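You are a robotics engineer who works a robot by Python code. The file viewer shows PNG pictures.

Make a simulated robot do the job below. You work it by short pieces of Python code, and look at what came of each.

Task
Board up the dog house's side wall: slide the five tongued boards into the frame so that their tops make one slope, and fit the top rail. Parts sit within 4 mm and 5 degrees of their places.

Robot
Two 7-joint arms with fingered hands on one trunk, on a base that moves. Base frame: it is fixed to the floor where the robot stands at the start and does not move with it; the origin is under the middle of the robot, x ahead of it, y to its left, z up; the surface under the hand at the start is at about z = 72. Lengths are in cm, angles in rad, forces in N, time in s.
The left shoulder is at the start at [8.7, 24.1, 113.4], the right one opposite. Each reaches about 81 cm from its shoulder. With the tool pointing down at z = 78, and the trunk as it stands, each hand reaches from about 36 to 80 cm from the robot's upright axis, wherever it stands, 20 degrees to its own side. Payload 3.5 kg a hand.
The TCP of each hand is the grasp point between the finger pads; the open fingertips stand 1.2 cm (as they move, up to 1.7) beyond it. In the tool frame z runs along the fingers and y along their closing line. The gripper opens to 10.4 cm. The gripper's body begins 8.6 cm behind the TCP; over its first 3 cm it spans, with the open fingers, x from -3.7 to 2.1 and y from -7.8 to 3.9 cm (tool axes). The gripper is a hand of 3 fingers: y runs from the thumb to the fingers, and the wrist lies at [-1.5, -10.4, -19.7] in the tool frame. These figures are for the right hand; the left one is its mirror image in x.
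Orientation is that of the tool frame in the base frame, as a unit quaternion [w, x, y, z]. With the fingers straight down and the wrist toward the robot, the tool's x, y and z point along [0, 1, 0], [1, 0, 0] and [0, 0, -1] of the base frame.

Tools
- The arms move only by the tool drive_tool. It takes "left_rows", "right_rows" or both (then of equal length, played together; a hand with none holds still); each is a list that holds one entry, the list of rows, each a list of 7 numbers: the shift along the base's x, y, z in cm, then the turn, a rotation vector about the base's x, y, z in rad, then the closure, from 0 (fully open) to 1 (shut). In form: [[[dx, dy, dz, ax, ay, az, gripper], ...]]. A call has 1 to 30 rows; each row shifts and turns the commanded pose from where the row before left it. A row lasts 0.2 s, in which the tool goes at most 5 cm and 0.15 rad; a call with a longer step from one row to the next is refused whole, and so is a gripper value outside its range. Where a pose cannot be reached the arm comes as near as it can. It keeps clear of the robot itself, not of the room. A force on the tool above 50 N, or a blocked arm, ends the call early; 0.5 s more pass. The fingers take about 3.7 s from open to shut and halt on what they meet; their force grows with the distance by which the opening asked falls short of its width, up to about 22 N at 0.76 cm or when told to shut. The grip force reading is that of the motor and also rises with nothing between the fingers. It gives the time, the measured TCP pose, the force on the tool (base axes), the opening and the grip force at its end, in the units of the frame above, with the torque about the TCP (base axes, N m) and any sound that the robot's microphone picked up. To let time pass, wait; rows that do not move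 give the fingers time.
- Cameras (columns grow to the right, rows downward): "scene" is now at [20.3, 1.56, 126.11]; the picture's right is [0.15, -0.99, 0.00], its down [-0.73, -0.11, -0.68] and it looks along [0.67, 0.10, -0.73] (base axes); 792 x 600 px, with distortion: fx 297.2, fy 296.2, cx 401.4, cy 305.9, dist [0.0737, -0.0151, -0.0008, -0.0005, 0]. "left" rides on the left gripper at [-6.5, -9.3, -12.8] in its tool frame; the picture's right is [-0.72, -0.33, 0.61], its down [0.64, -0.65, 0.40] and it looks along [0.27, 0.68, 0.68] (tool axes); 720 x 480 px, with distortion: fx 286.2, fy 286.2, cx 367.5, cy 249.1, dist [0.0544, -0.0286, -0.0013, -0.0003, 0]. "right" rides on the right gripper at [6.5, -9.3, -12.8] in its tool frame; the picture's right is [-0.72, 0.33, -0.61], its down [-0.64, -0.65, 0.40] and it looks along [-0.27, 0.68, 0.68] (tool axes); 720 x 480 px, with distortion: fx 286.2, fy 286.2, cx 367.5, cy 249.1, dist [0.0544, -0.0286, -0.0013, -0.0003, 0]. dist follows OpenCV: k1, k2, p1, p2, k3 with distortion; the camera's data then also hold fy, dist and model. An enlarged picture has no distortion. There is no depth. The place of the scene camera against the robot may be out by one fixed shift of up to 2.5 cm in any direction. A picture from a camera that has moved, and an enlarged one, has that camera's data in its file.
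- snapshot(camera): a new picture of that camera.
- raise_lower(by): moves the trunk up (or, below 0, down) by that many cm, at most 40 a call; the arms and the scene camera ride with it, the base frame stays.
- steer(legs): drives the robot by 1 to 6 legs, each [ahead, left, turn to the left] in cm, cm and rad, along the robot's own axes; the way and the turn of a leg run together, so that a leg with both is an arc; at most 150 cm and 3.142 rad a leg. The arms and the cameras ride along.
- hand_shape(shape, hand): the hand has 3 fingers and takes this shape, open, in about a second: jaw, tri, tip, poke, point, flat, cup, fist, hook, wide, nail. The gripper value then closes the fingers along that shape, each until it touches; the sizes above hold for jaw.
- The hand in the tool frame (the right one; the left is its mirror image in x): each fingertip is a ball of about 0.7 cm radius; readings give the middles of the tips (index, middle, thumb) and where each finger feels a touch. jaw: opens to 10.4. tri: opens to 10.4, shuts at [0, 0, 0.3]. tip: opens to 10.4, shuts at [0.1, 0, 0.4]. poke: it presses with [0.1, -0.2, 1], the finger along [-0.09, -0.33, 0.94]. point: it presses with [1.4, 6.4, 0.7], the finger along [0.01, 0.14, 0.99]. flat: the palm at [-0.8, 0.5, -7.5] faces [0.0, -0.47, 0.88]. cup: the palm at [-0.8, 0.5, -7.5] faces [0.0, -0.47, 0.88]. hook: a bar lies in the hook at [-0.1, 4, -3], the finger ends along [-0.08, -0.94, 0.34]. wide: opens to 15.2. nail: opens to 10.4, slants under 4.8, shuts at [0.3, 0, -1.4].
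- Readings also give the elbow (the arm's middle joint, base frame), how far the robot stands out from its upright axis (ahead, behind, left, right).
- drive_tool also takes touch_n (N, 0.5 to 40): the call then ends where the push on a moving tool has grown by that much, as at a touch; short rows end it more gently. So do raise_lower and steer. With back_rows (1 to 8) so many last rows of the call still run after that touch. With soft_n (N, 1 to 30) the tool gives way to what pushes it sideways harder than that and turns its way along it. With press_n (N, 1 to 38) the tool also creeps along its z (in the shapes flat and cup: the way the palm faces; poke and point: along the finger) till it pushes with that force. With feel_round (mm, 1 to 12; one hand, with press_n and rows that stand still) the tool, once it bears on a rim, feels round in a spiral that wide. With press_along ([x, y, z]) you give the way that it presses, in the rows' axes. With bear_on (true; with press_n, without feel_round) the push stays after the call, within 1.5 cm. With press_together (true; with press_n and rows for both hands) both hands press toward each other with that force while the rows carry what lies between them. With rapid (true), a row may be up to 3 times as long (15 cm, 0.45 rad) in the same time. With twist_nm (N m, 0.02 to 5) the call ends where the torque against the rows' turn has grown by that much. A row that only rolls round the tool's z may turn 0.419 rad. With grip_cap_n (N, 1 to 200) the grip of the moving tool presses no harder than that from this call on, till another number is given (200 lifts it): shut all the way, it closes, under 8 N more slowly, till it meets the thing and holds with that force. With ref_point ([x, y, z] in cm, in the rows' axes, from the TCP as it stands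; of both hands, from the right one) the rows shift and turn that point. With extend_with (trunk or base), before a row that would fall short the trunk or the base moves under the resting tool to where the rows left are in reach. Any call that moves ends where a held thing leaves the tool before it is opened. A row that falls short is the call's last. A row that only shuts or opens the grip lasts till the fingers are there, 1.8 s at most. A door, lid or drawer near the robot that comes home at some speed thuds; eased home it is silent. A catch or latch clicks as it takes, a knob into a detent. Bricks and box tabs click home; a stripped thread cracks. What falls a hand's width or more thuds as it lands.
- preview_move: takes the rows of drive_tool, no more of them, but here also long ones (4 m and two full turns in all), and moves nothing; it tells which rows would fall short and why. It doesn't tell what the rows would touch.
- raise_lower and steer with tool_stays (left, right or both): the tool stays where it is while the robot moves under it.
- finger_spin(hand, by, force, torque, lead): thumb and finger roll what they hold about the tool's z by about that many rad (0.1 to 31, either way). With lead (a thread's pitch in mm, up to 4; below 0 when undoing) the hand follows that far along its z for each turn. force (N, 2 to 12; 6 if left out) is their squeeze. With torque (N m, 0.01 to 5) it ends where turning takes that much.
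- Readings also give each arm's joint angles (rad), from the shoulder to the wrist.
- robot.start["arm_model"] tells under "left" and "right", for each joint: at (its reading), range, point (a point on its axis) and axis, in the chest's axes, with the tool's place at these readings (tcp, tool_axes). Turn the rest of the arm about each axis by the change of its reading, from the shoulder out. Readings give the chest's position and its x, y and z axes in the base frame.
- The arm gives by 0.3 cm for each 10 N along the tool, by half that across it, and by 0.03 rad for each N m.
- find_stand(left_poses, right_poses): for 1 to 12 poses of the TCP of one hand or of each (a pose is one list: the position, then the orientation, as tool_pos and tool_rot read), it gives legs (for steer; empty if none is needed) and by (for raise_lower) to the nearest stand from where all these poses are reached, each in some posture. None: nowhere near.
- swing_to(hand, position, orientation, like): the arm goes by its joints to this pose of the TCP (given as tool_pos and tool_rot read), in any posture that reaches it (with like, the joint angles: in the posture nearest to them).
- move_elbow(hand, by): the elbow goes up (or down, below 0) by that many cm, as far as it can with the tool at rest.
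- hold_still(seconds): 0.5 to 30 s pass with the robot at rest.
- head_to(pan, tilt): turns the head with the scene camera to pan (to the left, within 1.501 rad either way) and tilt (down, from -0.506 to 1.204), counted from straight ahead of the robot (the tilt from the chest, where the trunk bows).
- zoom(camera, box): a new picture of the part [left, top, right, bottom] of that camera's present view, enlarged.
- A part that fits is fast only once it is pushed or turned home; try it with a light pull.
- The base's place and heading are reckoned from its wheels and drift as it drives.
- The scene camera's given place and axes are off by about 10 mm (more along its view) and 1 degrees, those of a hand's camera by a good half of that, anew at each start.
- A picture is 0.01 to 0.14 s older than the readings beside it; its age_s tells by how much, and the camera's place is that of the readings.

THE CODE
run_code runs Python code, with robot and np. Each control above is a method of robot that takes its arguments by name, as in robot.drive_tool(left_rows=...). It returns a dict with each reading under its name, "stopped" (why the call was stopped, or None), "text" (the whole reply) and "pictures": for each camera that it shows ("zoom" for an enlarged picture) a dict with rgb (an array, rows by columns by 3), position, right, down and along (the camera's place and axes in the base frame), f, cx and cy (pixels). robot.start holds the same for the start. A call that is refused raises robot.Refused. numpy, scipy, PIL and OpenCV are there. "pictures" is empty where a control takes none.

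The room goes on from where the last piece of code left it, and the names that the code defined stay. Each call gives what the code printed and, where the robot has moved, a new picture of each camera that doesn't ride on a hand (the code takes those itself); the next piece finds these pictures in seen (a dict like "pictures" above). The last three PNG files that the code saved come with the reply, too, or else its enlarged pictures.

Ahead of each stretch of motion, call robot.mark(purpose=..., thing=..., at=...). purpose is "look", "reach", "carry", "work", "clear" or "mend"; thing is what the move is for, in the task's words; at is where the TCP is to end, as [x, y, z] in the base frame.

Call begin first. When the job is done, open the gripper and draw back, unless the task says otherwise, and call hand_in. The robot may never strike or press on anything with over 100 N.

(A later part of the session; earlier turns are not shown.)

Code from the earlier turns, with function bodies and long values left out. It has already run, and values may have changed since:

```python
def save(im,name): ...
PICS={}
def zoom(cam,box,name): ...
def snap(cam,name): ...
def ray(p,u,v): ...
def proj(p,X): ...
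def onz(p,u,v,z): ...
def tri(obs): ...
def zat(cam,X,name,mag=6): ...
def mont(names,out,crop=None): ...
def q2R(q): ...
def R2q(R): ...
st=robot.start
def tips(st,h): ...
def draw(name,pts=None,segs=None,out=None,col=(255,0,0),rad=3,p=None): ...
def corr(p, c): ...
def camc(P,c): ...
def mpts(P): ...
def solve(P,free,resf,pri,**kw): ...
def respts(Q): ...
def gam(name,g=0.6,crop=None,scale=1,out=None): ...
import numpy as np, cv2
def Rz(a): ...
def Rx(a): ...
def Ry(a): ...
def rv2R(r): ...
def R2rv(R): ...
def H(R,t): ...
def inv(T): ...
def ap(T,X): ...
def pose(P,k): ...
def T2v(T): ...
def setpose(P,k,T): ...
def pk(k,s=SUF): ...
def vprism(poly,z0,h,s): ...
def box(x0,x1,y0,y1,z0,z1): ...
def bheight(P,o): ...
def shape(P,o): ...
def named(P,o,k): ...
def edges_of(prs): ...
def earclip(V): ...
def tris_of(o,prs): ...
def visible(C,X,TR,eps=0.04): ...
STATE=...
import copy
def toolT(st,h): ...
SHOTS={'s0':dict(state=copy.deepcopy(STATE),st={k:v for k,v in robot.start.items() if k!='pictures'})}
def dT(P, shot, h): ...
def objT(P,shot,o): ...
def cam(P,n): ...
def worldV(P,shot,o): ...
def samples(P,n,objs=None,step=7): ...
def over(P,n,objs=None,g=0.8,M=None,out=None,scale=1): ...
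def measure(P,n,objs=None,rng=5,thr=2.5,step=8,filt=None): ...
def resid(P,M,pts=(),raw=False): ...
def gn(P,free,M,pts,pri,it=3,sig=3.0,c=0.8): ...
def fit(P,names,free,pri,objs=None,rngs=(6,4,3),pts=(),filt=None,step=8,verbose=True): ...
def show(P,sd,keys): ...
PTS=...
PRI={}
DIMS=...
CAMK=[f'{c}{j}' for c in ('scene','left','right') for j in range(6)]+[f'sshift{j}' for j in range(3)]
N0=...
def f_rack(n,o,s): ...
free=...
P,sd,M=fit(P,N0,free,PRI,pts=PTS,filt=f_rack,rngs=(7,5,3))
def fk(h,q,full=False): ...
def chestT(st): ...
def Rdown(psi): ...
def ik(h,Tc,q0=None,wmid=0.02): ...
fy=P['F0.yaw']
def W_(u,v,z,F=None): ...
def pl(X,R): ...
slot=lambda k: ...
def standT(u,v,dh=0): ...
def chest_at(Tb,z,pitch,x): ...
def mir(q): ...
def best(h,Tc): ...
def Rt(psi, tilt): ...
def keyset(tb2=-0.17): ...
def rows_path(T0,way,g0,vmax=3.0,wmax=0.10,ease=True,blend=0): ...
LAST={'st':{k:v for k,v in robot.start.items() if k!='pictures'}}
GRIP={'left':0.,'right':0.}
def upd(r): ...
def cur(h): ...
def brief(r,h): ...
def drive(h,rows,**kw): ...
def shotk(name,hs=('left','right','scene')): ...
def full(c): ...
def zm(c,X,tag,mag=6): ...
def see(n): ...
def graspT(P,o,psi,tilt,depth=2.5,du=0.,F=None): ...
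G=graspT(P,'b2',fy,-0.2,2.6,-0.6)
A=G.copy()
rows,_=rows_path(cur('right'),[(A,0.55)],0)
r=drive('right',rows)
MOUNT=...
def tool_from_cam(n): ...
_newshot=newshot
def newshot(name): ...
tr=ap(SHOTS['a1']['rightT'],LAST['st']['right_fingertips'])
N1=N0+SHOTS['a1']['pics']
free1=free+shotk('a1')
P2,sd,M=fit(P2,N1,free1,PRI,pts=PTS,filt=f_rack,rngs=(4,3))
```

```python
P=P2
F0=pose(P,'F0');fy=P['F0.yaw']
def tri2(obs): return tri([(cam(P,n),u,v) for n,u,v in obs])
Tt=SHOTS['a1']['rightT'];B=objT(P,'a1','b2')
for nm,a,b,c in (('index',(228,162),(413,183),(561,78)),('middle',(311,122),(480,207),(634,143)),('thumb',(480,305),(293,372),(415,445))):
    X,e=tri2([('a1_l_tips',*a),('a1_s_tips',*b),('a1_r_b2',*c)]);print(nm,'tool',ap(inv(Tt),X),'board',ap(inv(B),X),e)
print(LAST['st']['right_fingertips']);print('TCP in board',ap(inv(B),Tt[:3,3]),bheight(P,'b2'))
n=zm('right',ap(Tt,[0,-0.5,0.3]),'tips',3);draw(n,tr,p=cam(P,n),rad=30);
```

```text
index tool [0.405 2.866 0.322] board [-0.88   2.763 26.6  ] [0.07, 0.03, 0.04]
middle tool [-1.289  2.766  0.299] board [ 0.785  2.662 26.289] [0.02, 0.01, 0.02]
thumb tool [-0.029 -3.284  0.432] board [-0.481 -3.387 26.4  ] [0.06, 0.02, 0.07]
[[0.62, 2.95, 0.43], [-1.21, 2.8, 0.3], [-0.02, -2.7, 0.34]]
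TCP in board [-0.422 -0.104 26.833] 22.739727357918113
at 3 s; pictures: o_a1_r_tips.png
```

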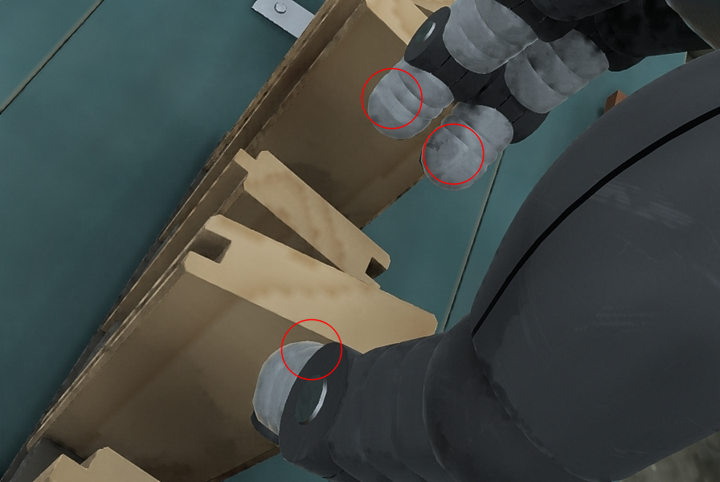

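```python
def curc(h):
    p=dict(robot.snapshot(camera=h)['pictures'][h]);p['cam']=h;PICS['_c']=p;return tool_from_cam('_c')
G=graspT(P,'b2',fy,-0.2,2.6,-0.6);G[:3,3]+=0.08*G[:3,1]
rows,_=rows_path(curc('right'),[(G,0.66)],0.55,vmax=2.0)
rows+=[[0,0,0,0,0,0,1.0],[0,0,0,0,0,0,1.0],[0,0,0,0,0,0,1.0]]
r=drive('right',rows);print('\n'.join(l for l in r['text'].split('\n') if not l.startswith('left')))
setpose(P,'b2g',inv(curc('right'))@objT(P,'a1','b2'));STATE['obj']['b2']=('right','b2g')
newshot('a2')
Tt=SHOTS['a2']['rightT']
see(zm('right',ap(Tt,[0,0,1]),'g',3));see(zm('left',ap(Tt,[0,0,0]),'g',5));see(zm('scene',ap(Tt,[0,0,1]),'g',6))
```

```text
t 6.8 stopped: None pos [46.96, 20.88, 93.33] rot [-0.065, 0.74, 0.665, 0.075] F [0.4, -1.1, -0.6] M [0.0, -0.06, 0.0] w 0.99 gf 22.1
time_s: 6.8
right_tool_pos: [46.96, 20.88, 93.33]
right_tool_rot: [-0.065, 0.74, 0.665, 0.075]
right_wrist_force: [0.4, -1.1, -0.6]
right_mean force: [0.01, -0.26, 0.02]
right_ft_torque: [0.0, -0.06, 0.0]
right_gripper_width: 0.99
right_grasp_force: 22.1
right_shape: jaw
right_fingertips: [[0.81, 1.0, 0.41], [-1.06, 1.09, 0.38], [-0.03, -1.48, 0.28]]
right_touch: [[0.85, 0.65, 0.4], [-1.06, 0.59, 0.5], [0.08, -1.0, 0.32]]
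right_joint angles: [1.794, -0.346, -1.641, 1.335, -2.196, 1.487, -1.237]
right_elbow: [36.05, -11.35, 114.22]
right joints allow a turn about the tool's z of: [0.175, -1.396]
trunk travel left (down, up): [-23.2, 52.2]
robot x, y, heading: [-0.24, -0.12, 0.003]
stands out: [52.1, 24.0, 60.8, 30.8]
chest position: [6.89, -0.04, 113.74]
chest axes: [[0.9821, 0.0, -0.1885], [0.0, 1.0, 0.0], [0.1885, 0.0, 0.9821]]
head pan, tilt: [0.147, 0.822]
at 7 s; pictures: scene, a2_r_g.png, a2_l_g.png, a2_s_g.png
```

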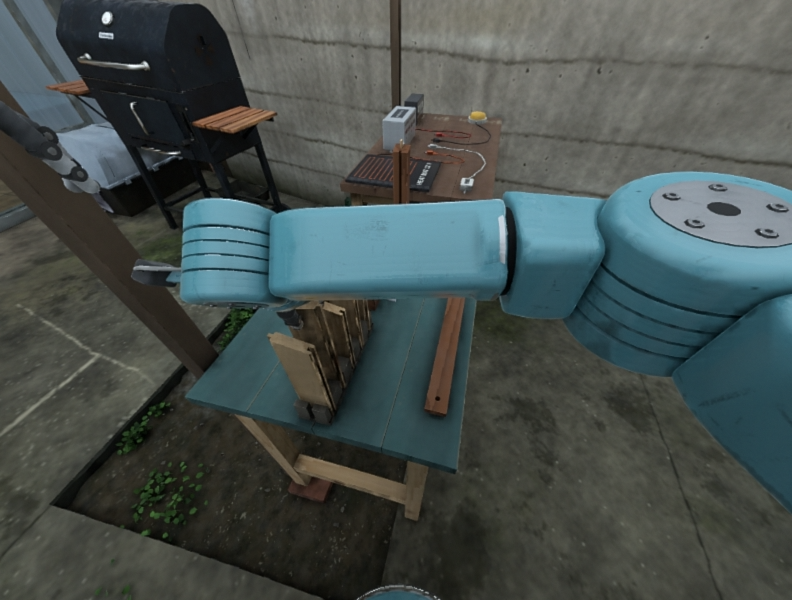

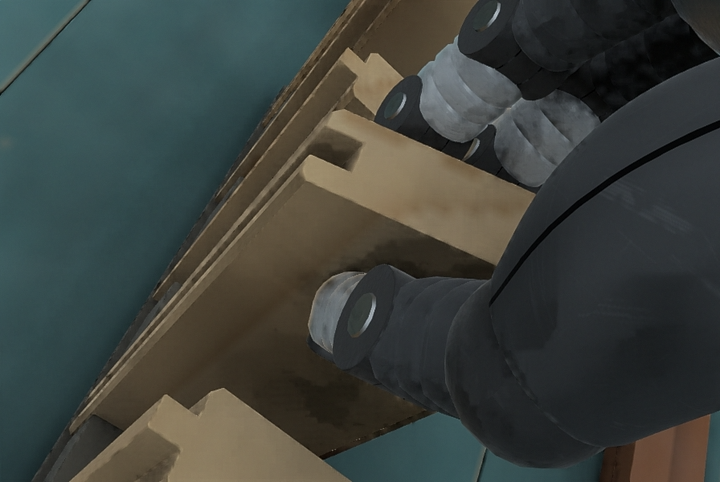

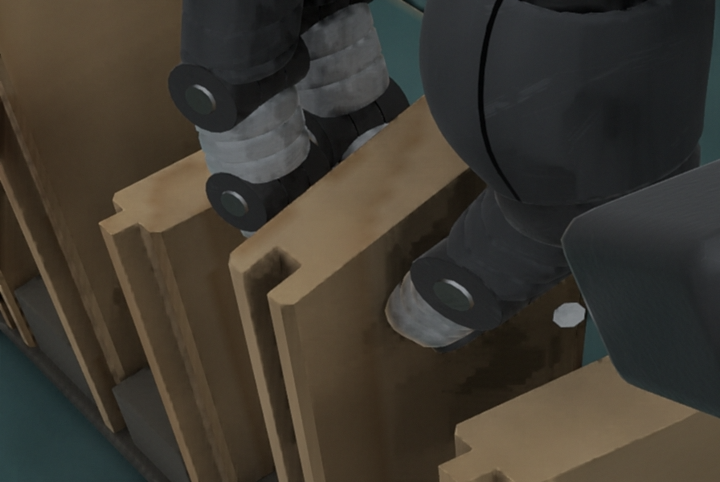

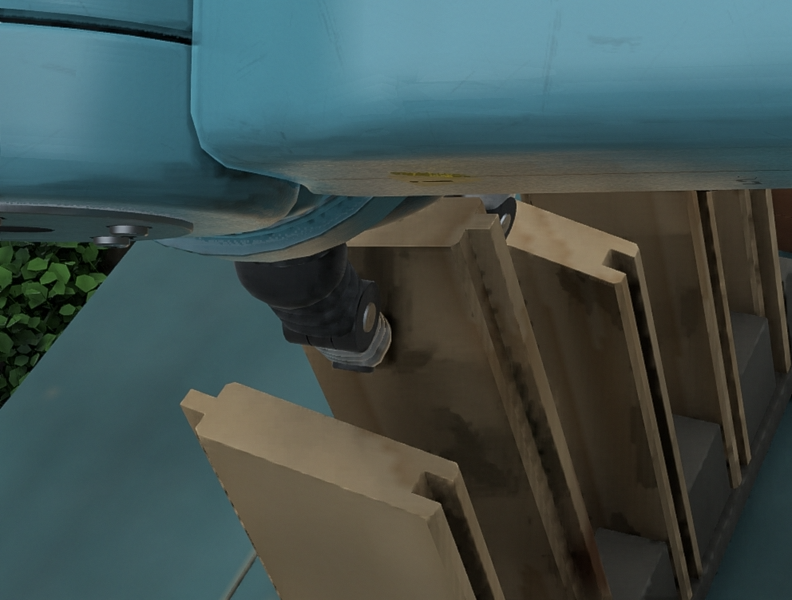

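```python
SU,SV,SDH=-8.0,-56.5,0.03
TS=standT(SU,SV,SDH);print(TS[:3,3],fy+np.pi/2+SDH)
def baseT(): x,y,a=LAST['st']['robot x, y, heading'];return H(Rz(a),[x,y,0])
Tfin=H(Rt(fy+np.pi/2,-0.2),W_(slot(4)-0.6-1.5,-3,26.0+20.1+3.0))
Tcar=baseT()@inv(TS)@Tfin;print(Tcar)
T0=curc('right');T1=T0.copy();T1[2,3]+=6.5;T2=T0.copy();T2[:3,3]+=-9*F0[:3,1]+[0,0,15]
rows,_=rows_path(T0,[(T1,1),(T2,1),(Tcar,1)],1,vmax=3.2,blend=2.5)
print(len(rows),robot.preview_move(right_rows=[rows])['text'])
robot.mark(purpose='carry',thing='tallest tongued board',at=[float(x) for x in Tcar[:3,3]])
r=drive('right',rows);print('\n'.join(l for l in r['text'].split('\n') if not l.startswith('left')))
newshot('a3')
B=objT(P,'a3','b2')
for tag,z in (('top',20),('mid',11),('bot',2)):
    zm('right',ap(B,[0,0,z]),tag,4 if z>5 else 6);zm('scene',ap(B,[0,0,z]),tag,5)
for tag,X,mg in (('b1',W_(-28,0,16),5),('b4',W_(-12,0,16),5),('np',W_(0,0,12),5),('fp',W_(31,0,18),5),('rail',W_(-19,-20,2),5),('rail2',W_(9,-20,2),5),('c4',W_(42,-23,0),5)): zm('right',X,tag,mg)
over(P,full('right'));over(P,full('scene'))
robot.mark(purpose='look',thing='floor on the way to the frame',at=[float(x) for x in Tcar[:3,3]])
r=upd(robot.head_to(pan=-1.15,tilt=0.95))
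```

```text
[ 56.279 -37.66    0.   ] 1.4937145234314284
[[  0.026   1.      0.005  52.351]
 [  0.98   -0.027   0.199 -34.516]
 [  0.199   0.     -0.98  121.207]
 [  0.      0.      0.      1.   ]]
24 every row is in reach
right fingertips at the last pose, as now bent (base frame): [[53.3, -33.5, 121.0], [53.4, -35.4, 120.8], [50.8, -34.3, 121.0]]
t 11.9 stopped: None pos [52.38, -34.41, 121.25] rot [-0.071, 0.714, 0.693, 0.074] F [-0.4, -0.1, -0.7] M [0.01, -0.02, 0.0] w 0.89 gf 22.0
time_s: 11.9
right_tool_pos: [52.38, -34.41, 121.25]
right_tool_rot: [-0.071, 0.714, 0.693, 0.074]
right_wrist_force: [-0.4, -0.1, -0.7]
right_ft_torque: [0.01, -0.02, 0.0]
right_gripper_width: 0.89
right_grasp_force: 22.0
right_shape: jaw
right_fingertips: [[0.48, 1.06, 0.44], [-1.16, 0.91, 0.34], [0.28, -1.48, 0.29]]
right_touch: [[0.65, 0.72, 0.38], [-1.06, 0.38, 0.33], [0.22, -0.93, 0.25]]
right_joint angles: [2.218, 1.08, -1.258, 1.564, -1.538, 1.635, -2.519]
right_elbow: [23.28, -49.57, 121.76]
right joints allow a turn about the tool's z of: [1.745, -0.349]
trunk travel left (down, up): [-23.2, 52.2]
robot x, y, heading: [-0.24, -0.12, 0.003]
stands out: [57.4, 24.0, 60.8, 56.1]
chest position: [6.87, -0.05, 113.78]
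chest axes: [[0.9822, 0.0, -0.1879], [0.0, 1.0, 0.0001], [0.1879, -0.0001, 0.9822]]
head pan, tilt: [0.147, 0.822]
not in view scene top
not in view scene mid
not in view right b4
at 14 s; pictures: scene, o_a3_right.png, o_a3_scene.png
```

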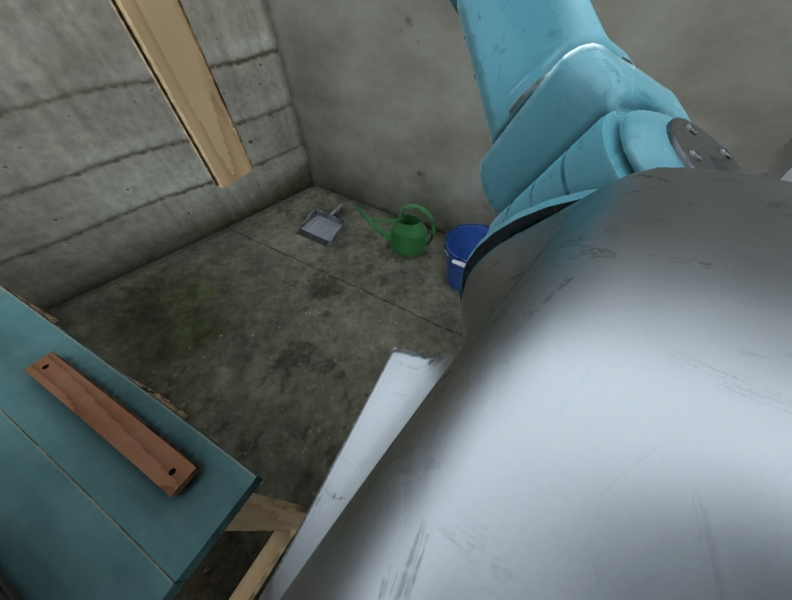

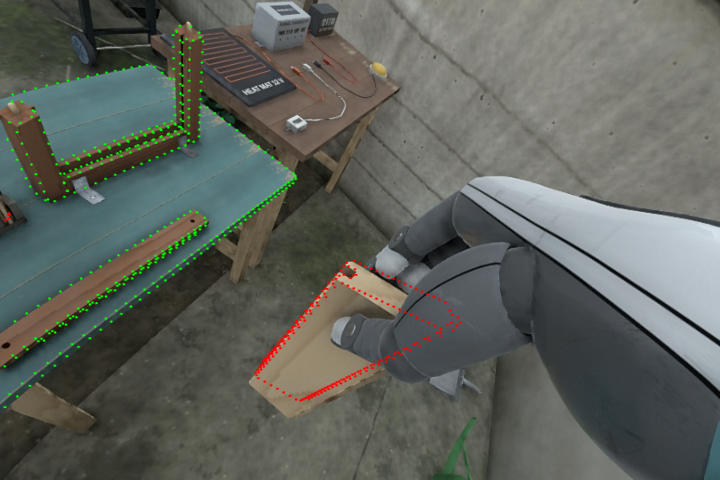

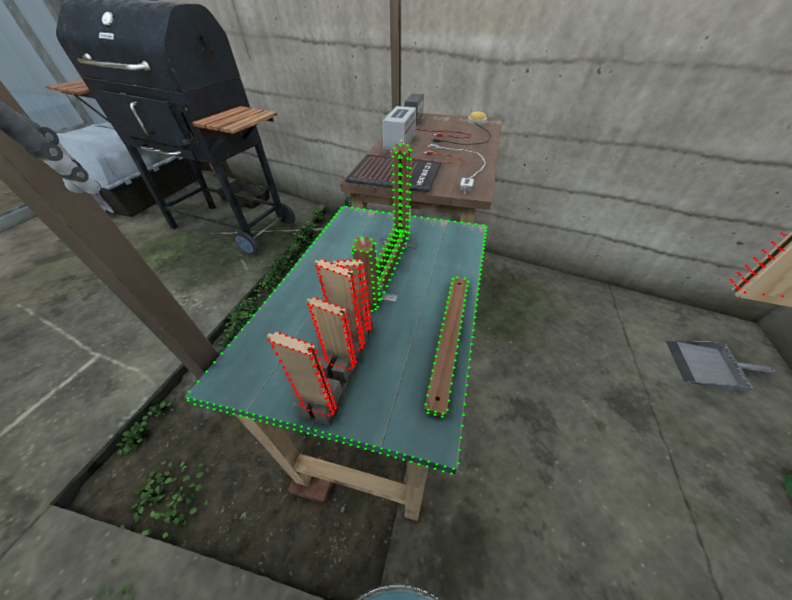

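```python
newshot('a4')
B=objT(P,'a4','b2')
for tag,z in (('mid',10),('bot',2)): zm('scene',ap(B,[0,0,z]),tag,4)
zm('scene',W_(-24,-21,2),'c1',4);zm('scene',W_(8,-20,2),'rail',4)
see('a4_s_bot');see('a3_r_bot');see('a3_r_top')
print(PICS['a4_s_bot']['position'])
```

```text
[ 13.67  -8.77 124.85]
at 14 s; pictures: a4_s_bot.png, a3_r_bot.png, a3_r_top.png
```

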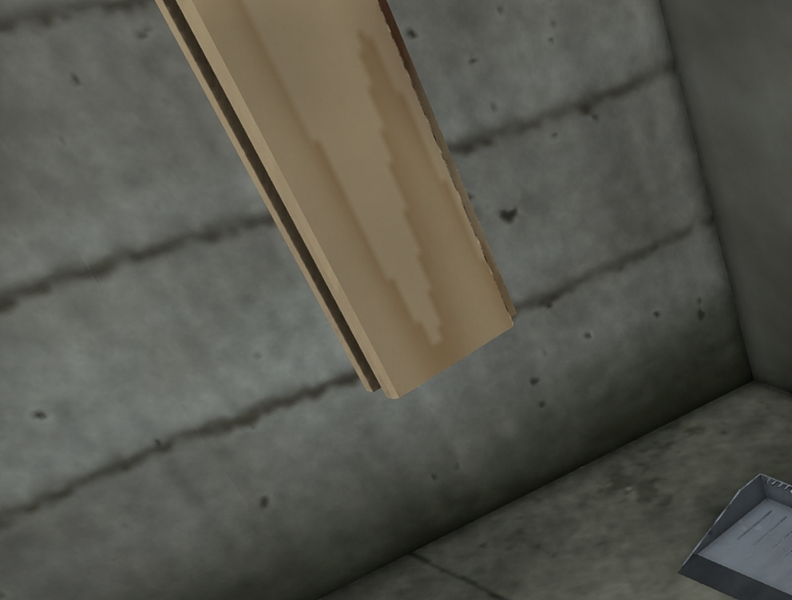

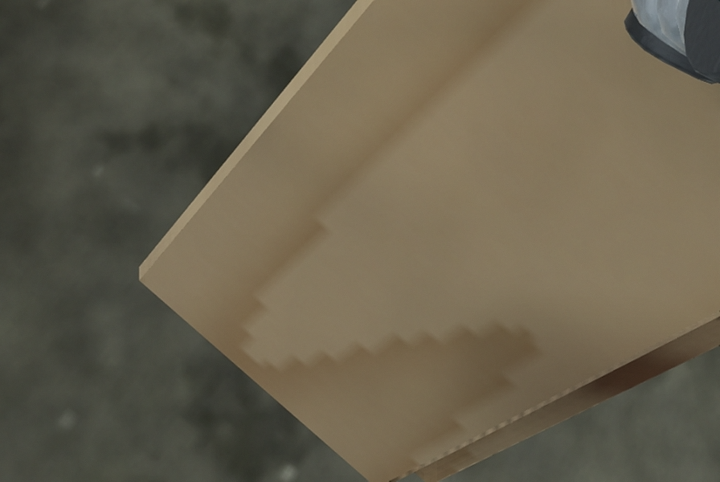

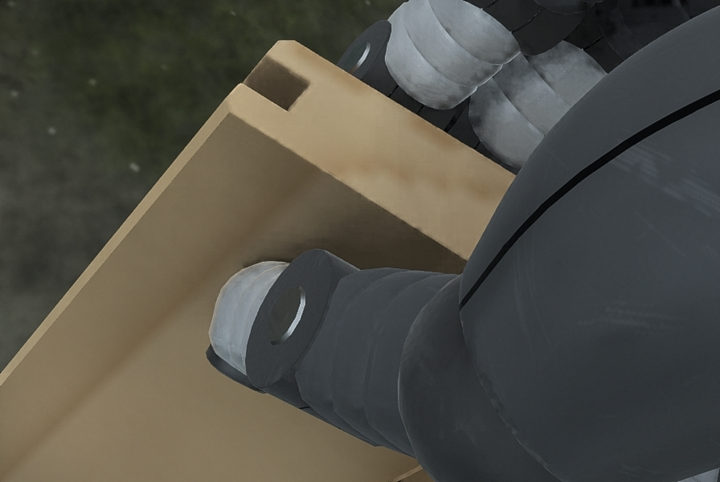

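```python
Tg0=pose(P,'b2g')
pts=[('a3_r_bot','b2',(0,0),139,279),('a3_r_top','b2',(0,29),287,111),('a3_r_top','b2',(0,28),310,83),('a3_r_top','b2',(0,16),230,112),('a4_s_bot','b2',(0,0),396,399),('a4_s_bot','b2',(0,1),513,324)]
P2=P
for _ in range(3): P2,sd=gn(P2,pk('b2g'),[],pts,{},it=5)
print(resid(P2,[],pts)/2)
P2,sd,M=fit(P2,['a3_right'],shotk('a3',['right']),{},objs=['frame','table','rail'],rngs=(5,3,2),step=3);show(P2,sd,shotk('a3',['right']))
P2,sd,M=fit(P2,[full('scene')],shotk('a4',['scene']),{k:(0,0.5 if int(k[-1])<3 else 0.01) for k in shotk('a4',['scene'])},objs=['table','rail'],rngs=(6,3,2),step=3);show(P2,sd,shotk('a4',['scene']))
for _ in range(2): P2,sd=gn(P2,pk('b2g'),[],pts,{},it=5)
print(resid(P2,[],pts)/2)
N2=N1+SHOTS['a3']['pics']+SHOTS['a4']['pics']
free2=free1+shotk('a3',['right','scene'])+shotk('a4',['right','scene'])+pk('b2g')
M=sum([measure(P2,n,None,6,filt=f_rack) for n in N2],[])
P2,sd=gn(P2,free2,M,PTS,PRI,c=5);P2,sd=gn(P2,free2,M,PTS,PRI,c=1)
P2,sd,M=fit(P2,N2,free2,PRI,pts=PTS,filt=f_rack,rngs=(5,3))
show(P2,sd,DIMS);show(P2,sd,CAMK)
for s in ('a1','a3','a4'): show(P2,sd,shotk(s,['right','scene']))
show(P2,sd,pk('F0'));show(P2,sd,pk('b2g'))
print('turn in hand (board axes)',R2rv(Tg0[:3,:3].T@pose(P2,'b2g')[:3,:3]),'TCP in board',inv(pose(P2,'b2g'))[:3,3])
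over(P2,'a4_s_bot');over(P2,'a3_r_top');over(P2,'a3_r_rail')
```

```text
[ 0.431  0.597  0.932 -0.064  0.762 -3.869 -2.427  1.618 -7.331 -0.453  0.211  2.333]
rng 5 n 362 med 0.183
rng 3 n 498 med 0.17
rng 2 n 569 med 0.159
a3.right0=-0.105±0.318, a3.right1=0.152±0.178, a3.right2=0.152±0.348, a3.right3=0.001±0.004, a3.right4=0.003±0.005, a3.right5=-0.002±0.003
rng 6 n 164 med 0.477
rng 3 n 156 med 0.411
rng 2 n 142 med 0.536
a4.scene0=-0.572±0.231, a4.scene1=0.370±0.335, a4.scene2=0.230±0.412, a4.scene3=0.001±0.007, a4.scene4=0.002±0.005, a4.scene5=0.002±0.003
[ 0.369  0.516  0.849 -0.002 -0.34  -2.799 -0.5    1.7   -4.263 -0.925  0.77   3.093]
rng 5 n 18348 med 0.236
rng 3 n 19474 med 0.23
pa=3.355±0.014, pb=3.961±0.009, L=31.829±0.040, hn=18.340±0.026, s=0.250±0.001, ptl=0.624±0.026, ptt=0.482±0.028, pgw=0.616±0.011, pgd=0.700±0.053, sb=3.986±0.011, cw=1.720±0.027, hf=2.308±0.053, hc=4.436±0.018, cc=0.190±0.016, cv=0.253±0.048, dh=1.909±0.051, dx=0.005±0.039, dx2=0.318±0.085, W=5.611±0.007, T=1.601±0.003, ch=0.149±0.002, tt=0.494±0.006, tl=0.588±0.003, gw=0.623±0.006, gd=0.702±0.007, H0=17.130±0.073, dH=1.413±0.025, rL=38.128±0.046, rW=3.992±0.008, rt=1.263±0.026, rcl=17.289±30.000, rH=2.285±0.019, rh1=16.577±0.048, rh2=16.568±0.034, tL=77.821±0.089, tW=52.076±0.056, tT=2.620±0.026
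scene0=0.281±0.079, scene1=0.460±0.453, scene2=-0.334±0.549, scene3=0.017±0.000, scene4=-0.000±0.001, scene5=-0.003±0.001, left0=-0.228±0.144, left1=0.185±0.179, left2=-0.279±0.243, left3=-0.005±0.001, left4=-0.007±0.001, left5=0.001±0.001, right0=0.080±0.143, right1=0.204±0.176, right2=0.527±0.244, right3=-0.001±0.001, right4=-0.002±0.001, right5=-0.009±0.001, sshift0=-0.236±0.266, sshift1=0.805±0.181, sshift2=0.118±0.708
a1.right0=-0.006±0.028, a1.right1=-0.002±0.036, a1.right2=-0.035±0.029, a1.right3=-0.000±0.000, a1.right4=0.003±0.000, a1.right5=-0.002±0.000, a1.scene0=-0.002±0.025, a1.scene1=0.010±0.028, a1.scene2=0.006±0.034, a1.scene3=-0.000±0.001, a1.scene4=0.000±0.001, a1.scene5=0.000±0.001
a3.right0=-0.037±0.034, a3.right1=0.030±0.035, a3.right2=0.045±0.034, a3.right3=0.003±0.001, a3.right4=0.001±0.001, a3.right5=-0.002±0.000, a3.scene0=0.036±0.038, a3.scene1=0.038±0.038, a3.scene2=-0.006±0.038, a3.scene3=0.001±0.001, a3.scene4=-0.001±0.001, a3.scene5=0.004±0.001
a4.right0=0.003±0.037, a4.right1=-0.010±0.036, a4.right2=-0.001±0.038, a4.right3=0.001±0.001, a4.right4=-0.001±0.001, a4.right5=0.000±0.001, a4.scene0=-0.001±0.040, a4.scene1=0.001±0.040, a4.scene2=-0.002±0.037, a4.scene3=-0.001±0.001, a4.scene4=0.000±0.001, a4.scene5=-0.000±0.000
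F0.x=70.300±0.248, F0.y=17.643±0.139, F0.z=71.758±0.151, F0.yaw=-0.105±0.001, F0.rx=0.000±0.000, F0.ry=0.000±0.000
b2g.x=-4.761±0.144, b2g.y=-0.958±0.255, b2g.z=20.010±0.159, b2g.yaw=0.163±0.005, b2g.rx=-0.006±0.003, b2g.ry=2.934±0.001
turn in hand (board axes) [-0.026 -0.009 -0.163] TCP in board [-0.623  0.294 20.58 ]
at 14 s; pictures: o_a4_s_bot.png, o_a3_r_top.png, o_a3_r_rail.png
```

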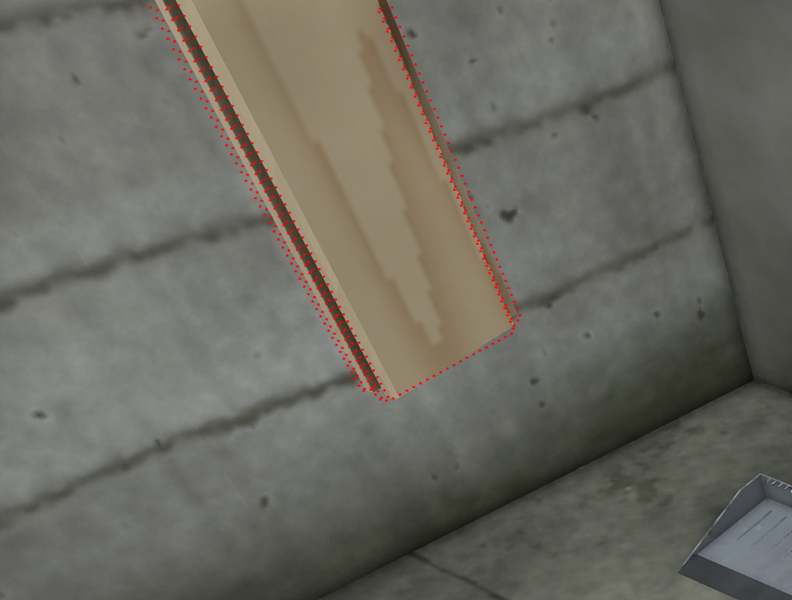

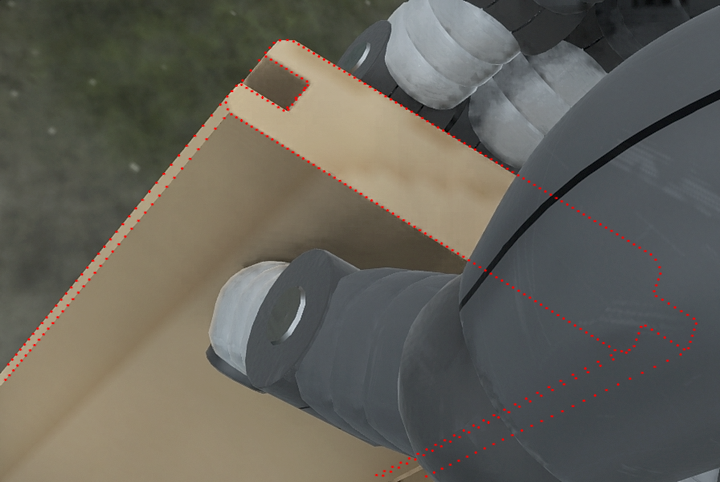

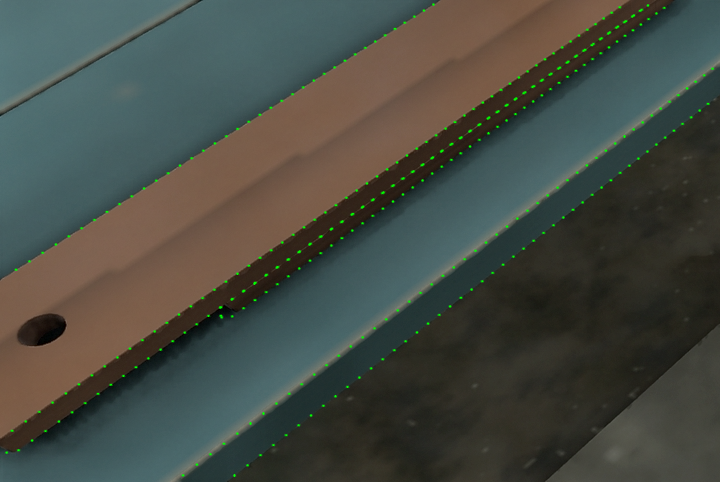

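```python
print(LAST['st']['right_fingertips'],LAST['st'].get('right_touch'),LAST['st']['right_gripper_width'])
B=objT(P,'a4','b2')
for tag,z in (('top',20),('mid',11),('bot',2)): zm('right',ap(B,[0,0,z]),tag,4 if z>5 else 6)
over(P2,'a4_r_top');over(P2,'a4_r_mid');over(P2,'a3_r_mid')
```

```text
[[0.48, 1.06, 0.44], [-1.0, 1.11, 0.31], [0.03, -1.39, 0.27]] [[0.53, 0.78, 0.45], [-1.03, 0.57, 0.29], [0.03, -0.99, 0.37]] 0.93
at 14 s; pictures: o_a4_r_top.png, o_a4_r_mid.png, o_a3_r_mid.png
```

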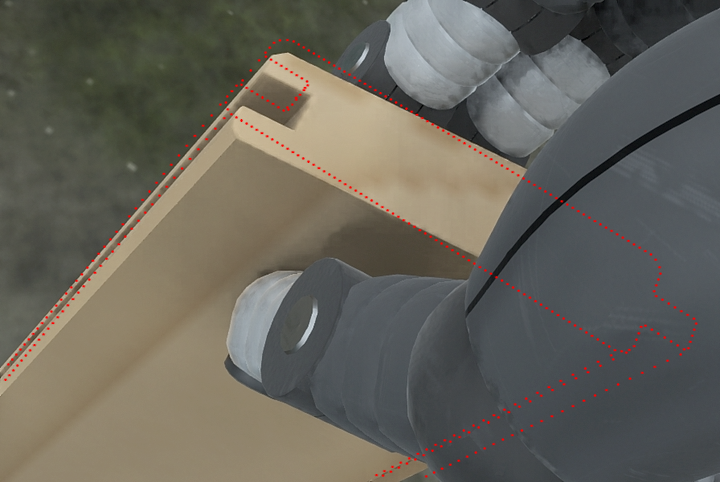

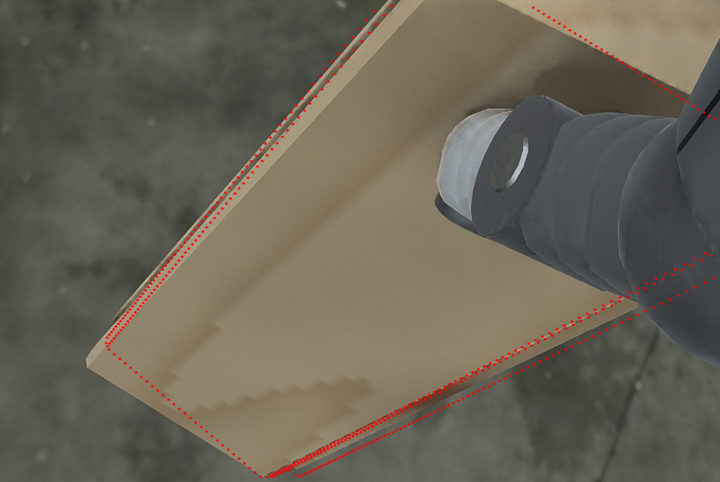

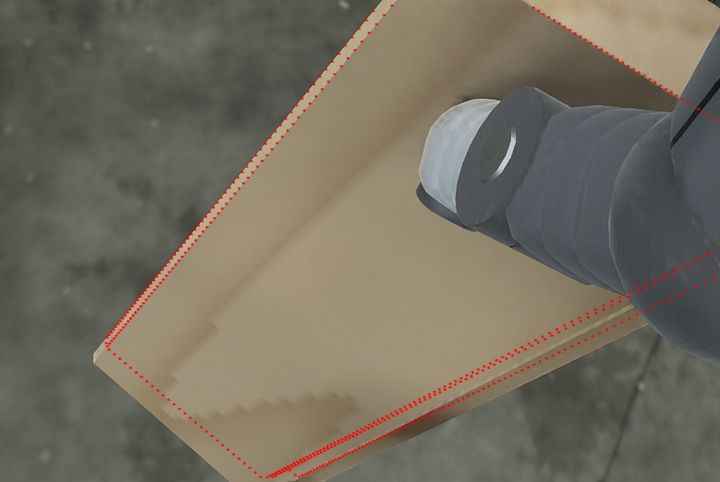

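```python
ims=[]
for i in range(4):
    r=upd(robot.hold_still(seconds=0.5))
    print(r['time_s'],r['right_fingertips'],r.get('right_touch'),r['right_gripper_width'],r['right_grasp_force'])
    ims.append(robot.zoom(camera='right',box=[230,240,470,420])['pictures']['zoom']['rgb'])
save(np.vstack([np.hstack(ims[:2]),np.hstack(ims[2:])]),'seq.png')
```

```text
14.3 [[0.48, 1.06, 0.44], [-1.1, 1.18, 0.38], [-0.16, -1.37, 0.26]] [[0.43, 0.69, 0.46], [-1.1, 0.63, 0.54], [-0.09, -0.94, 0.34]] 0.89 21.5
14.8 [[0.48, 1.06, 0.44], [-1.1, 1.18, 0.38], [-0.16, -1.37, 0.26]] [[0.47, 0.72, 0.33], [-1.13, 0.71, 0.35], [-0.12, -0.91, 0.28]] 0.9 22.6
15.3 [[0.48, 1.06, 0.44], [-0.99, 1.12, 0.24], [-0.16, -1.37, 0.26]] [[0.48, 0.59, 0.37], [-1.03, 0.67, 0.27], [-0.1, -0.94, 0.26]] 0.99 22.0
15.8 [[0.48, 1.06, 0.44], [-1.06, 1.11, 0.47], [-0.16, -1.37, 0.26]] [[0.54, 0.73, 0.41], [-1.11, 0.82, 0.29], [-0.1, -0.91, 0.26]] 0.93 21.8
at 16 s; pictures: scene, seq.png
```

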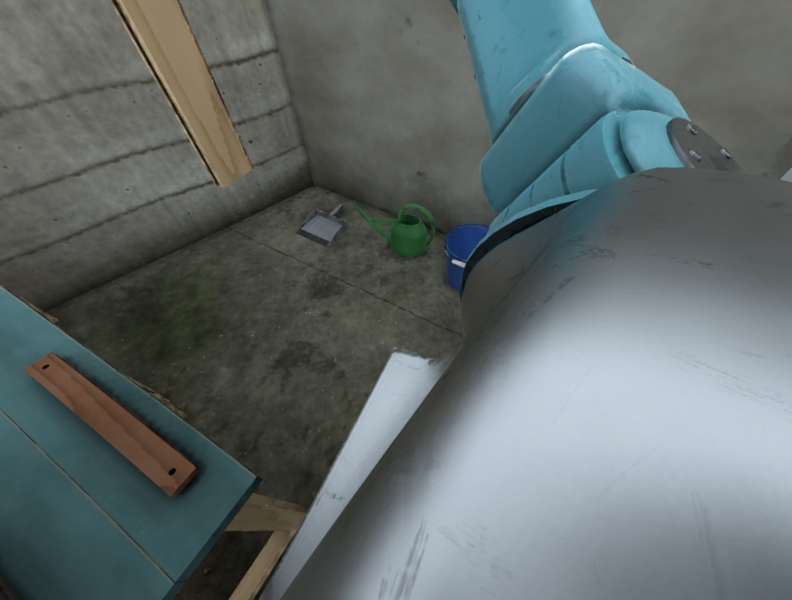

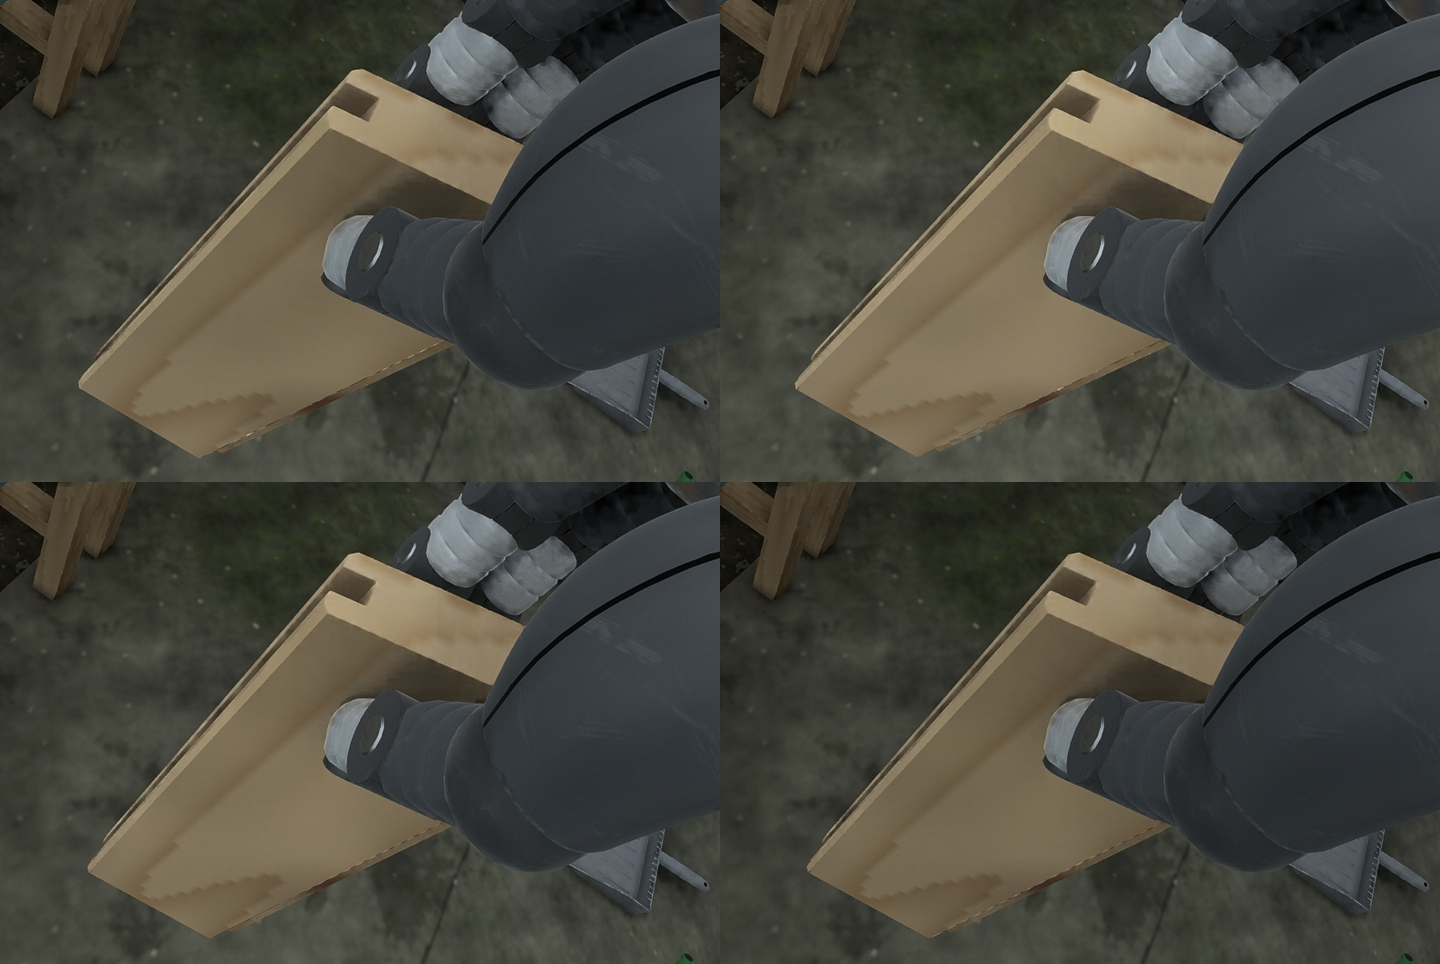

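```python
for s in ('a3','a4'):
    setpose(P2,s+'.b2',pose(P2,'b2g'));SHOTS[s]['state']['obj']['b2']=('right',s+'.b2')
pts3=[('a3_r_bot','b2',(0,0),139,279),('a3_r_top','b2',(0,29),287,111),('a3_r_top','b2',(0,28),310,83),('a3_r_top','b2',(0,16),230,112),('a3_r_mid','b2',(0,0),94,361)]
pts4=[('a4_s_bot','b2',(0,0),396,399),('a4_s_bot','b2',(0,1),513,324),('a4_r_top','b2',(0,29),294,129),('a4_r_top','b2',(0,28),312,95),('a4_r_top','b2',(0,16),235,138),('a4_r_mid','b2',(0,0),88,367),('a4_r_mid','b2',(0,1),262,477)]
for _ in range(3): P2,sd=gn(P2,pk('a4.b2')+['H0'],[],pts4,{},it=5)
print(resid(P2,[],pts4)/2,P2['H0'])
P2,sd,M=fit(P2,[n for n in SHOTS['a4']['pics']],pk('a4.b2')+['H0'],{},objs=['b2'],rngs=(8,5,3),pts=pts4);print(P2['H0'],sd['H0'])
for _ in range(3): P2,sd=gn(P2,pk('a3.b2'),[],pts3,{},it=5)
P2,sd,M=fit(P2,[n for n in SHOTS['a3']['pics']],pk('a3.b2'),{},objs=['b2'],rngs=(12,8,5,3),pts=pts3)
over(P2,'a4_s_bot');over(P2,'a4_r_mid');over(P2,'a3_r_mid')
for s in ('a3','a4'): print('turn in hand',R2rv(Tg0[:3,:3].T@pose(P2,s+'.b2')[:3,:3]),'TCP in board',inv(pose(P2,s+'.b2'))[:3,3])
```

```text
[ 0.44  -1.059 -1.926  2.014 -0.532  0.708  0.674  0.195 -0.15  -0.965 -0.325  0.132  0.808  0.505] 17.255489309239508
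rng 8 n 1010 med 0.589
rng 5 n 1196 med 0.575
rng 3 n 1245 med 0.455
17.127901403976114 0.044518742261986745
rng 12 n 527 med 0.303
rng 8 n 642 med 0.239
rng 5 n 725 med 0.246
rng 3 n 680 med 0.183
turn in hand [-0.042 -0.008 -0.182] TCP in board [-0.647  0.505 20.375]
turn in hand [-0.036  0.009 -0.03 ] TCP in board [-0.681  0.516 20.319]
at 16 s; pictures: o_a4_s_bot.png, o_a4_r_mid.png, o_a3_r_mid.png
```

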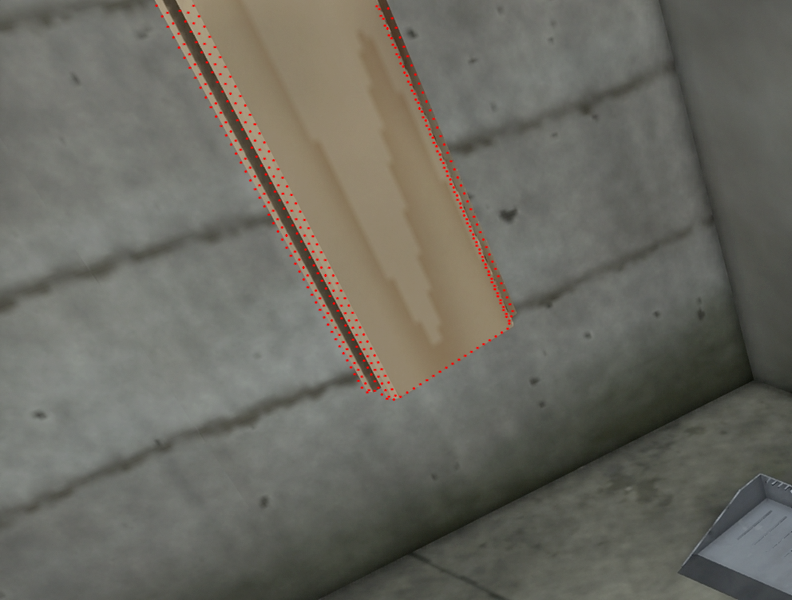

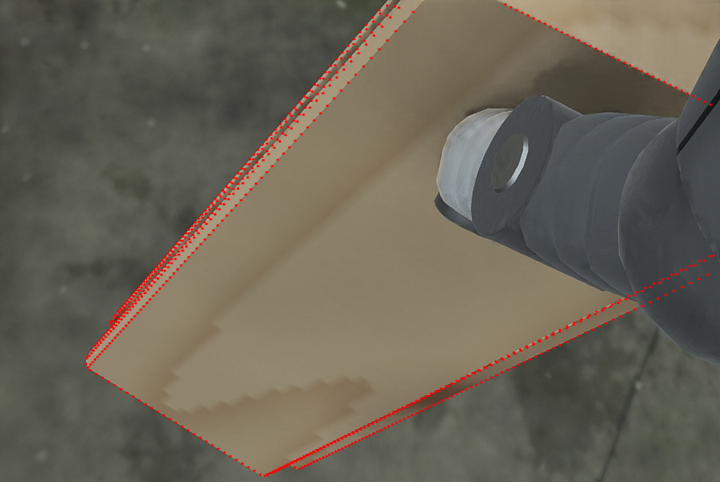

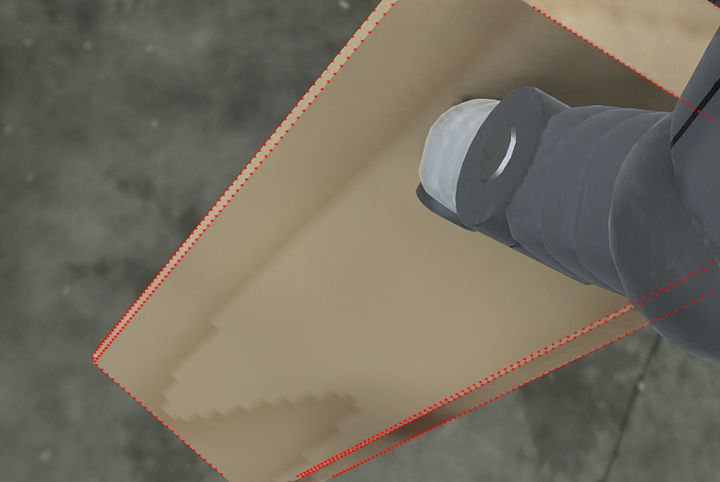

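```python
for k in list(PRI):
    if k[0]=='a' and '.' in k: PRI[k]=(0,0.06 if int(k[-1])<3 else 0.002)
free2=free1+shotk('a3',['right','scene'])+shotk('a4',['right','scene'])+pk('a3.b2')+pk('a4.b2')
free2=[k for k in free2 if k!='rcl'];P2['rcl']=13.6;P2['rcl2']=13.6
P2,sd,M=fit(P2,N2+['a4_r_top','a4_r_mid','a4_r_bot'],free2,PRI,pts=PTS,filt=f_rack,rngs=(5,3,3))
show(P2,sd,DIMS);show(P2,sd,CAMK)
for s in ('a1','a3','a4'): show(P2,sd,shotk(s,['right','scene']))
show(P2,sd,pk('F0'))
for s in ('a3','a4'): print('turn in hand',R2rv(Tg0[:3,:3].T@pose(P2,s+'.b2')[:3,:3]),'TCP in board',inv(pose(P2,s+'.b2'))[:3,3])
P=P2;F0=pose(P,'F0');fy=P['F0.yaw'];setpose(P,'b2g',pose(P,'a4.b2'))
def leg_to(T):
    D=inv(baseT())@T;th=np.arctan2(D[1,0],D[0,0])
    V=np.eye(2) if abs(th)<1e-6 else np.array([[np.sin(th),-(1-np.cos(th))],[1-np.cos(th),np.sin(th)]])/th
    v=np.linalg.solve(V,D[:2,3]);return [float(v[0]),float(v[1]),float(th)]
TS1=standT(SU,SV-7,SDH);leg=leg_to(TS1);print(leg)
robot.mark(purpose='carry',thing='tallest tongued board',at=[float(x) for x in (standT(SU,SV,SDH)@inv(baseT())@cur('right'))[:3,3]])
r=upd(robot.head_to(pan=-0.3,tilt=0.8))
r=upd(robot.steer(legs=[leg]));print(r['text'])
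```

```text
rng 5 n 19316 med 0.212
rng 3 n 20486 med 0.209
rng 3 n 20492 med 0.207
pa=3.352±0.014, pb=3.959±0.010, L=31.806±0.048, hn=18.332±0.031, s=0.250±0.001, ptl=0.623±0.026, ptt=0.481±0.028, pgw=0.616±0.011, pgd=0.698±0.053, sb=3.983±0.011, cw=1.720±0.027, hf=2.305±0.053, hc=4.436±0.019, cc=0.188±0.016, cv=0.252±0.049, dh=1.909±0.051, dx=0.005±0.039, dx2=0.315±0.085, W=5.608±0.008, T=1.600±0.004, ch=0.148±0.002, tt=0.494±0.006, tl=0.588±0.003, gw=0.622±0.006, gd=0.701±0.007, H0=17.127±0.076, dH=1.409±0.022, rL=38.106±0.056, rW=3.990±0.008, rt=1.268±0.023, rcl=13.600±0.000, rH=2.284±0.019, rh1=16.567±0.050, rh2=16.559±0.037, tL=77.775±0.110, tW=52.048±0.071, tT=2.620±0.026
scene0=0.264±0.088, scene1=0.397±0.454, scene2=-0.359±0.551, scene3=0.017±0.000, scene4=-0.001±0.001, scene5=-0.003±0.001, left0=-0.281±0.169, left1=0.165±0.199, left2=-0.313±0.246, left3=-0.005±0.001, left4=-0.007±0.001, left5=0.001±0.001, right0=0.093±0.171, right1=0.150±0.191, right2=0.483±0.249, right3=-0.001±0.001, right4=-0.002±0.001, right5=-0.010±0.001, sshift0=-0.247±0.272, sshift1=0.812±0.202, sshift2=0.120±0.709
a1.right0=-0.014±0.037, a1.right1=-0.004±0.049, a1.right2=-0.035±0.038, a1.right3=-0.000±0.000, a1.right4=0.003±0.000, a1.right5=-0.002±0.000, a1.scene0=-0.003±0.030, a1.scene1=0.013±0.035, a1.scene2=0.009±0.047, a1.scene3=-0.000±0.001, a1.scene4=0.000±0.001, a1.scene5=0.000±0.001
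a3.right0=-0.043±0.048, a3.right1=0.063±0.048, a3.right2=0.059±0.045, a3.right3=0.003±0.001, a3.right4=0.002±0.001, a3.right5=-0.002±0.000, a3.scene0=0.031±0.056, a3.scene1=0.040±0.056, a3.scene2=-0.016±0.056, a3.scene3=0.001±0.002, a3.scene4=0.000±0.001, a3.scene5=0.003±0.001
a4.right0=-0.023±0.053, a4.right1=-0.038±0.051, a4.right2=-0.001±0.051, a4.right3=-0.001±0.001, a4.right4=0.001±0.002, a4.right5=0.000±0.002, a4.scene0=-0.002±0.060, a4.scene1=0.004±0.060, a4.scene2=-0.012±0.054, a4.scene3=-0.000±0.001, a4.scene4=0.000±0.001, a4.scene5=-0.000±0.000
F0.x=70.284±0.255, F0.y=17.671±0.166, F0.z=71.846±0.172, F0.yaw=-0.105±0.001, F0.rx=0.000±0.000, F0.ry=0.000±0.000
turn in hand [-0.042 -0.008 -0.179] TCP in board [-0.618  0.518 20.272]
turn in hand [-0.038  0.009 -0.034] TCP in board [-0.666  0.47  20.297]
[11.659156631724873, -77.6924659429577, 1.4927332006238454]
time_s: 21.9
left_tool_pos: [20.01, -0.52, 111.44]
left_tool_rot: [-0.001, 0.042, 0.999, 0.0]
left_wrist_force: [0.2, 0.1, 0.4]
left_ft_torque: [0.03, 0.02, 0.0]
left_gripper_width: 10.38
left_grasp_force: 0.0
left_shape: jaw
left_fingertips: [[-0.59, 5.86, 0.28], [1.13, 5.93, 0.43], [0.0, -5.86, 0.2]]
left_joint angles: [0.997, 1.443, -0.044, 2.154, 1.531, -1.74, 0.593]
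left_elbow: [2.99, -26.35, 112.88]
right_tool_pos: [94.49, 4.72, 121.24]
right_tool_rot: [-0.101, 0.058, 0.993, 0.007]
right_wrist_force: [0.4, -0.3, -1.7]
right_ft_torque: [0.01, 0.0, -0.02]
right_gripper_width: 0.96
right_grasp_force: 22.4
right_shape: jaw
right_fingertips: [[0.37, 1.0, 0.41], [-1.07, 1.04, 0.29], [-0.16, -1.49, 0.33]]
right_touch: [[0.31, 0.57, 0.38], [-0.96, 0.55, 0.24], [-0.24, -0.94, 0.25]]
right_joint angles: [2.218, 1.082, -1.258, 1.569, -1.538, 1.635, -2.515]
right_elbow: [107.06, -25.49, 121.61]
trunk travel left (down, up): [-23.2, 52.2]
robot x, y, heading: [55.59, -44.56, 1.486]
stands out: [57.4, 24.0, 60.8, 56.1]
chest position: [56.45, -37.85, 113.83]
chest axes: [[0.0829, 0.9786, -0.1881], [-0.9964, 0.0844, 0.0], [0.0159, 0.1874, 0.9822]]
head pan, tilt: [-0.298, 0.798]
cut short: leg 1
at 22 s; pictures: scene
```

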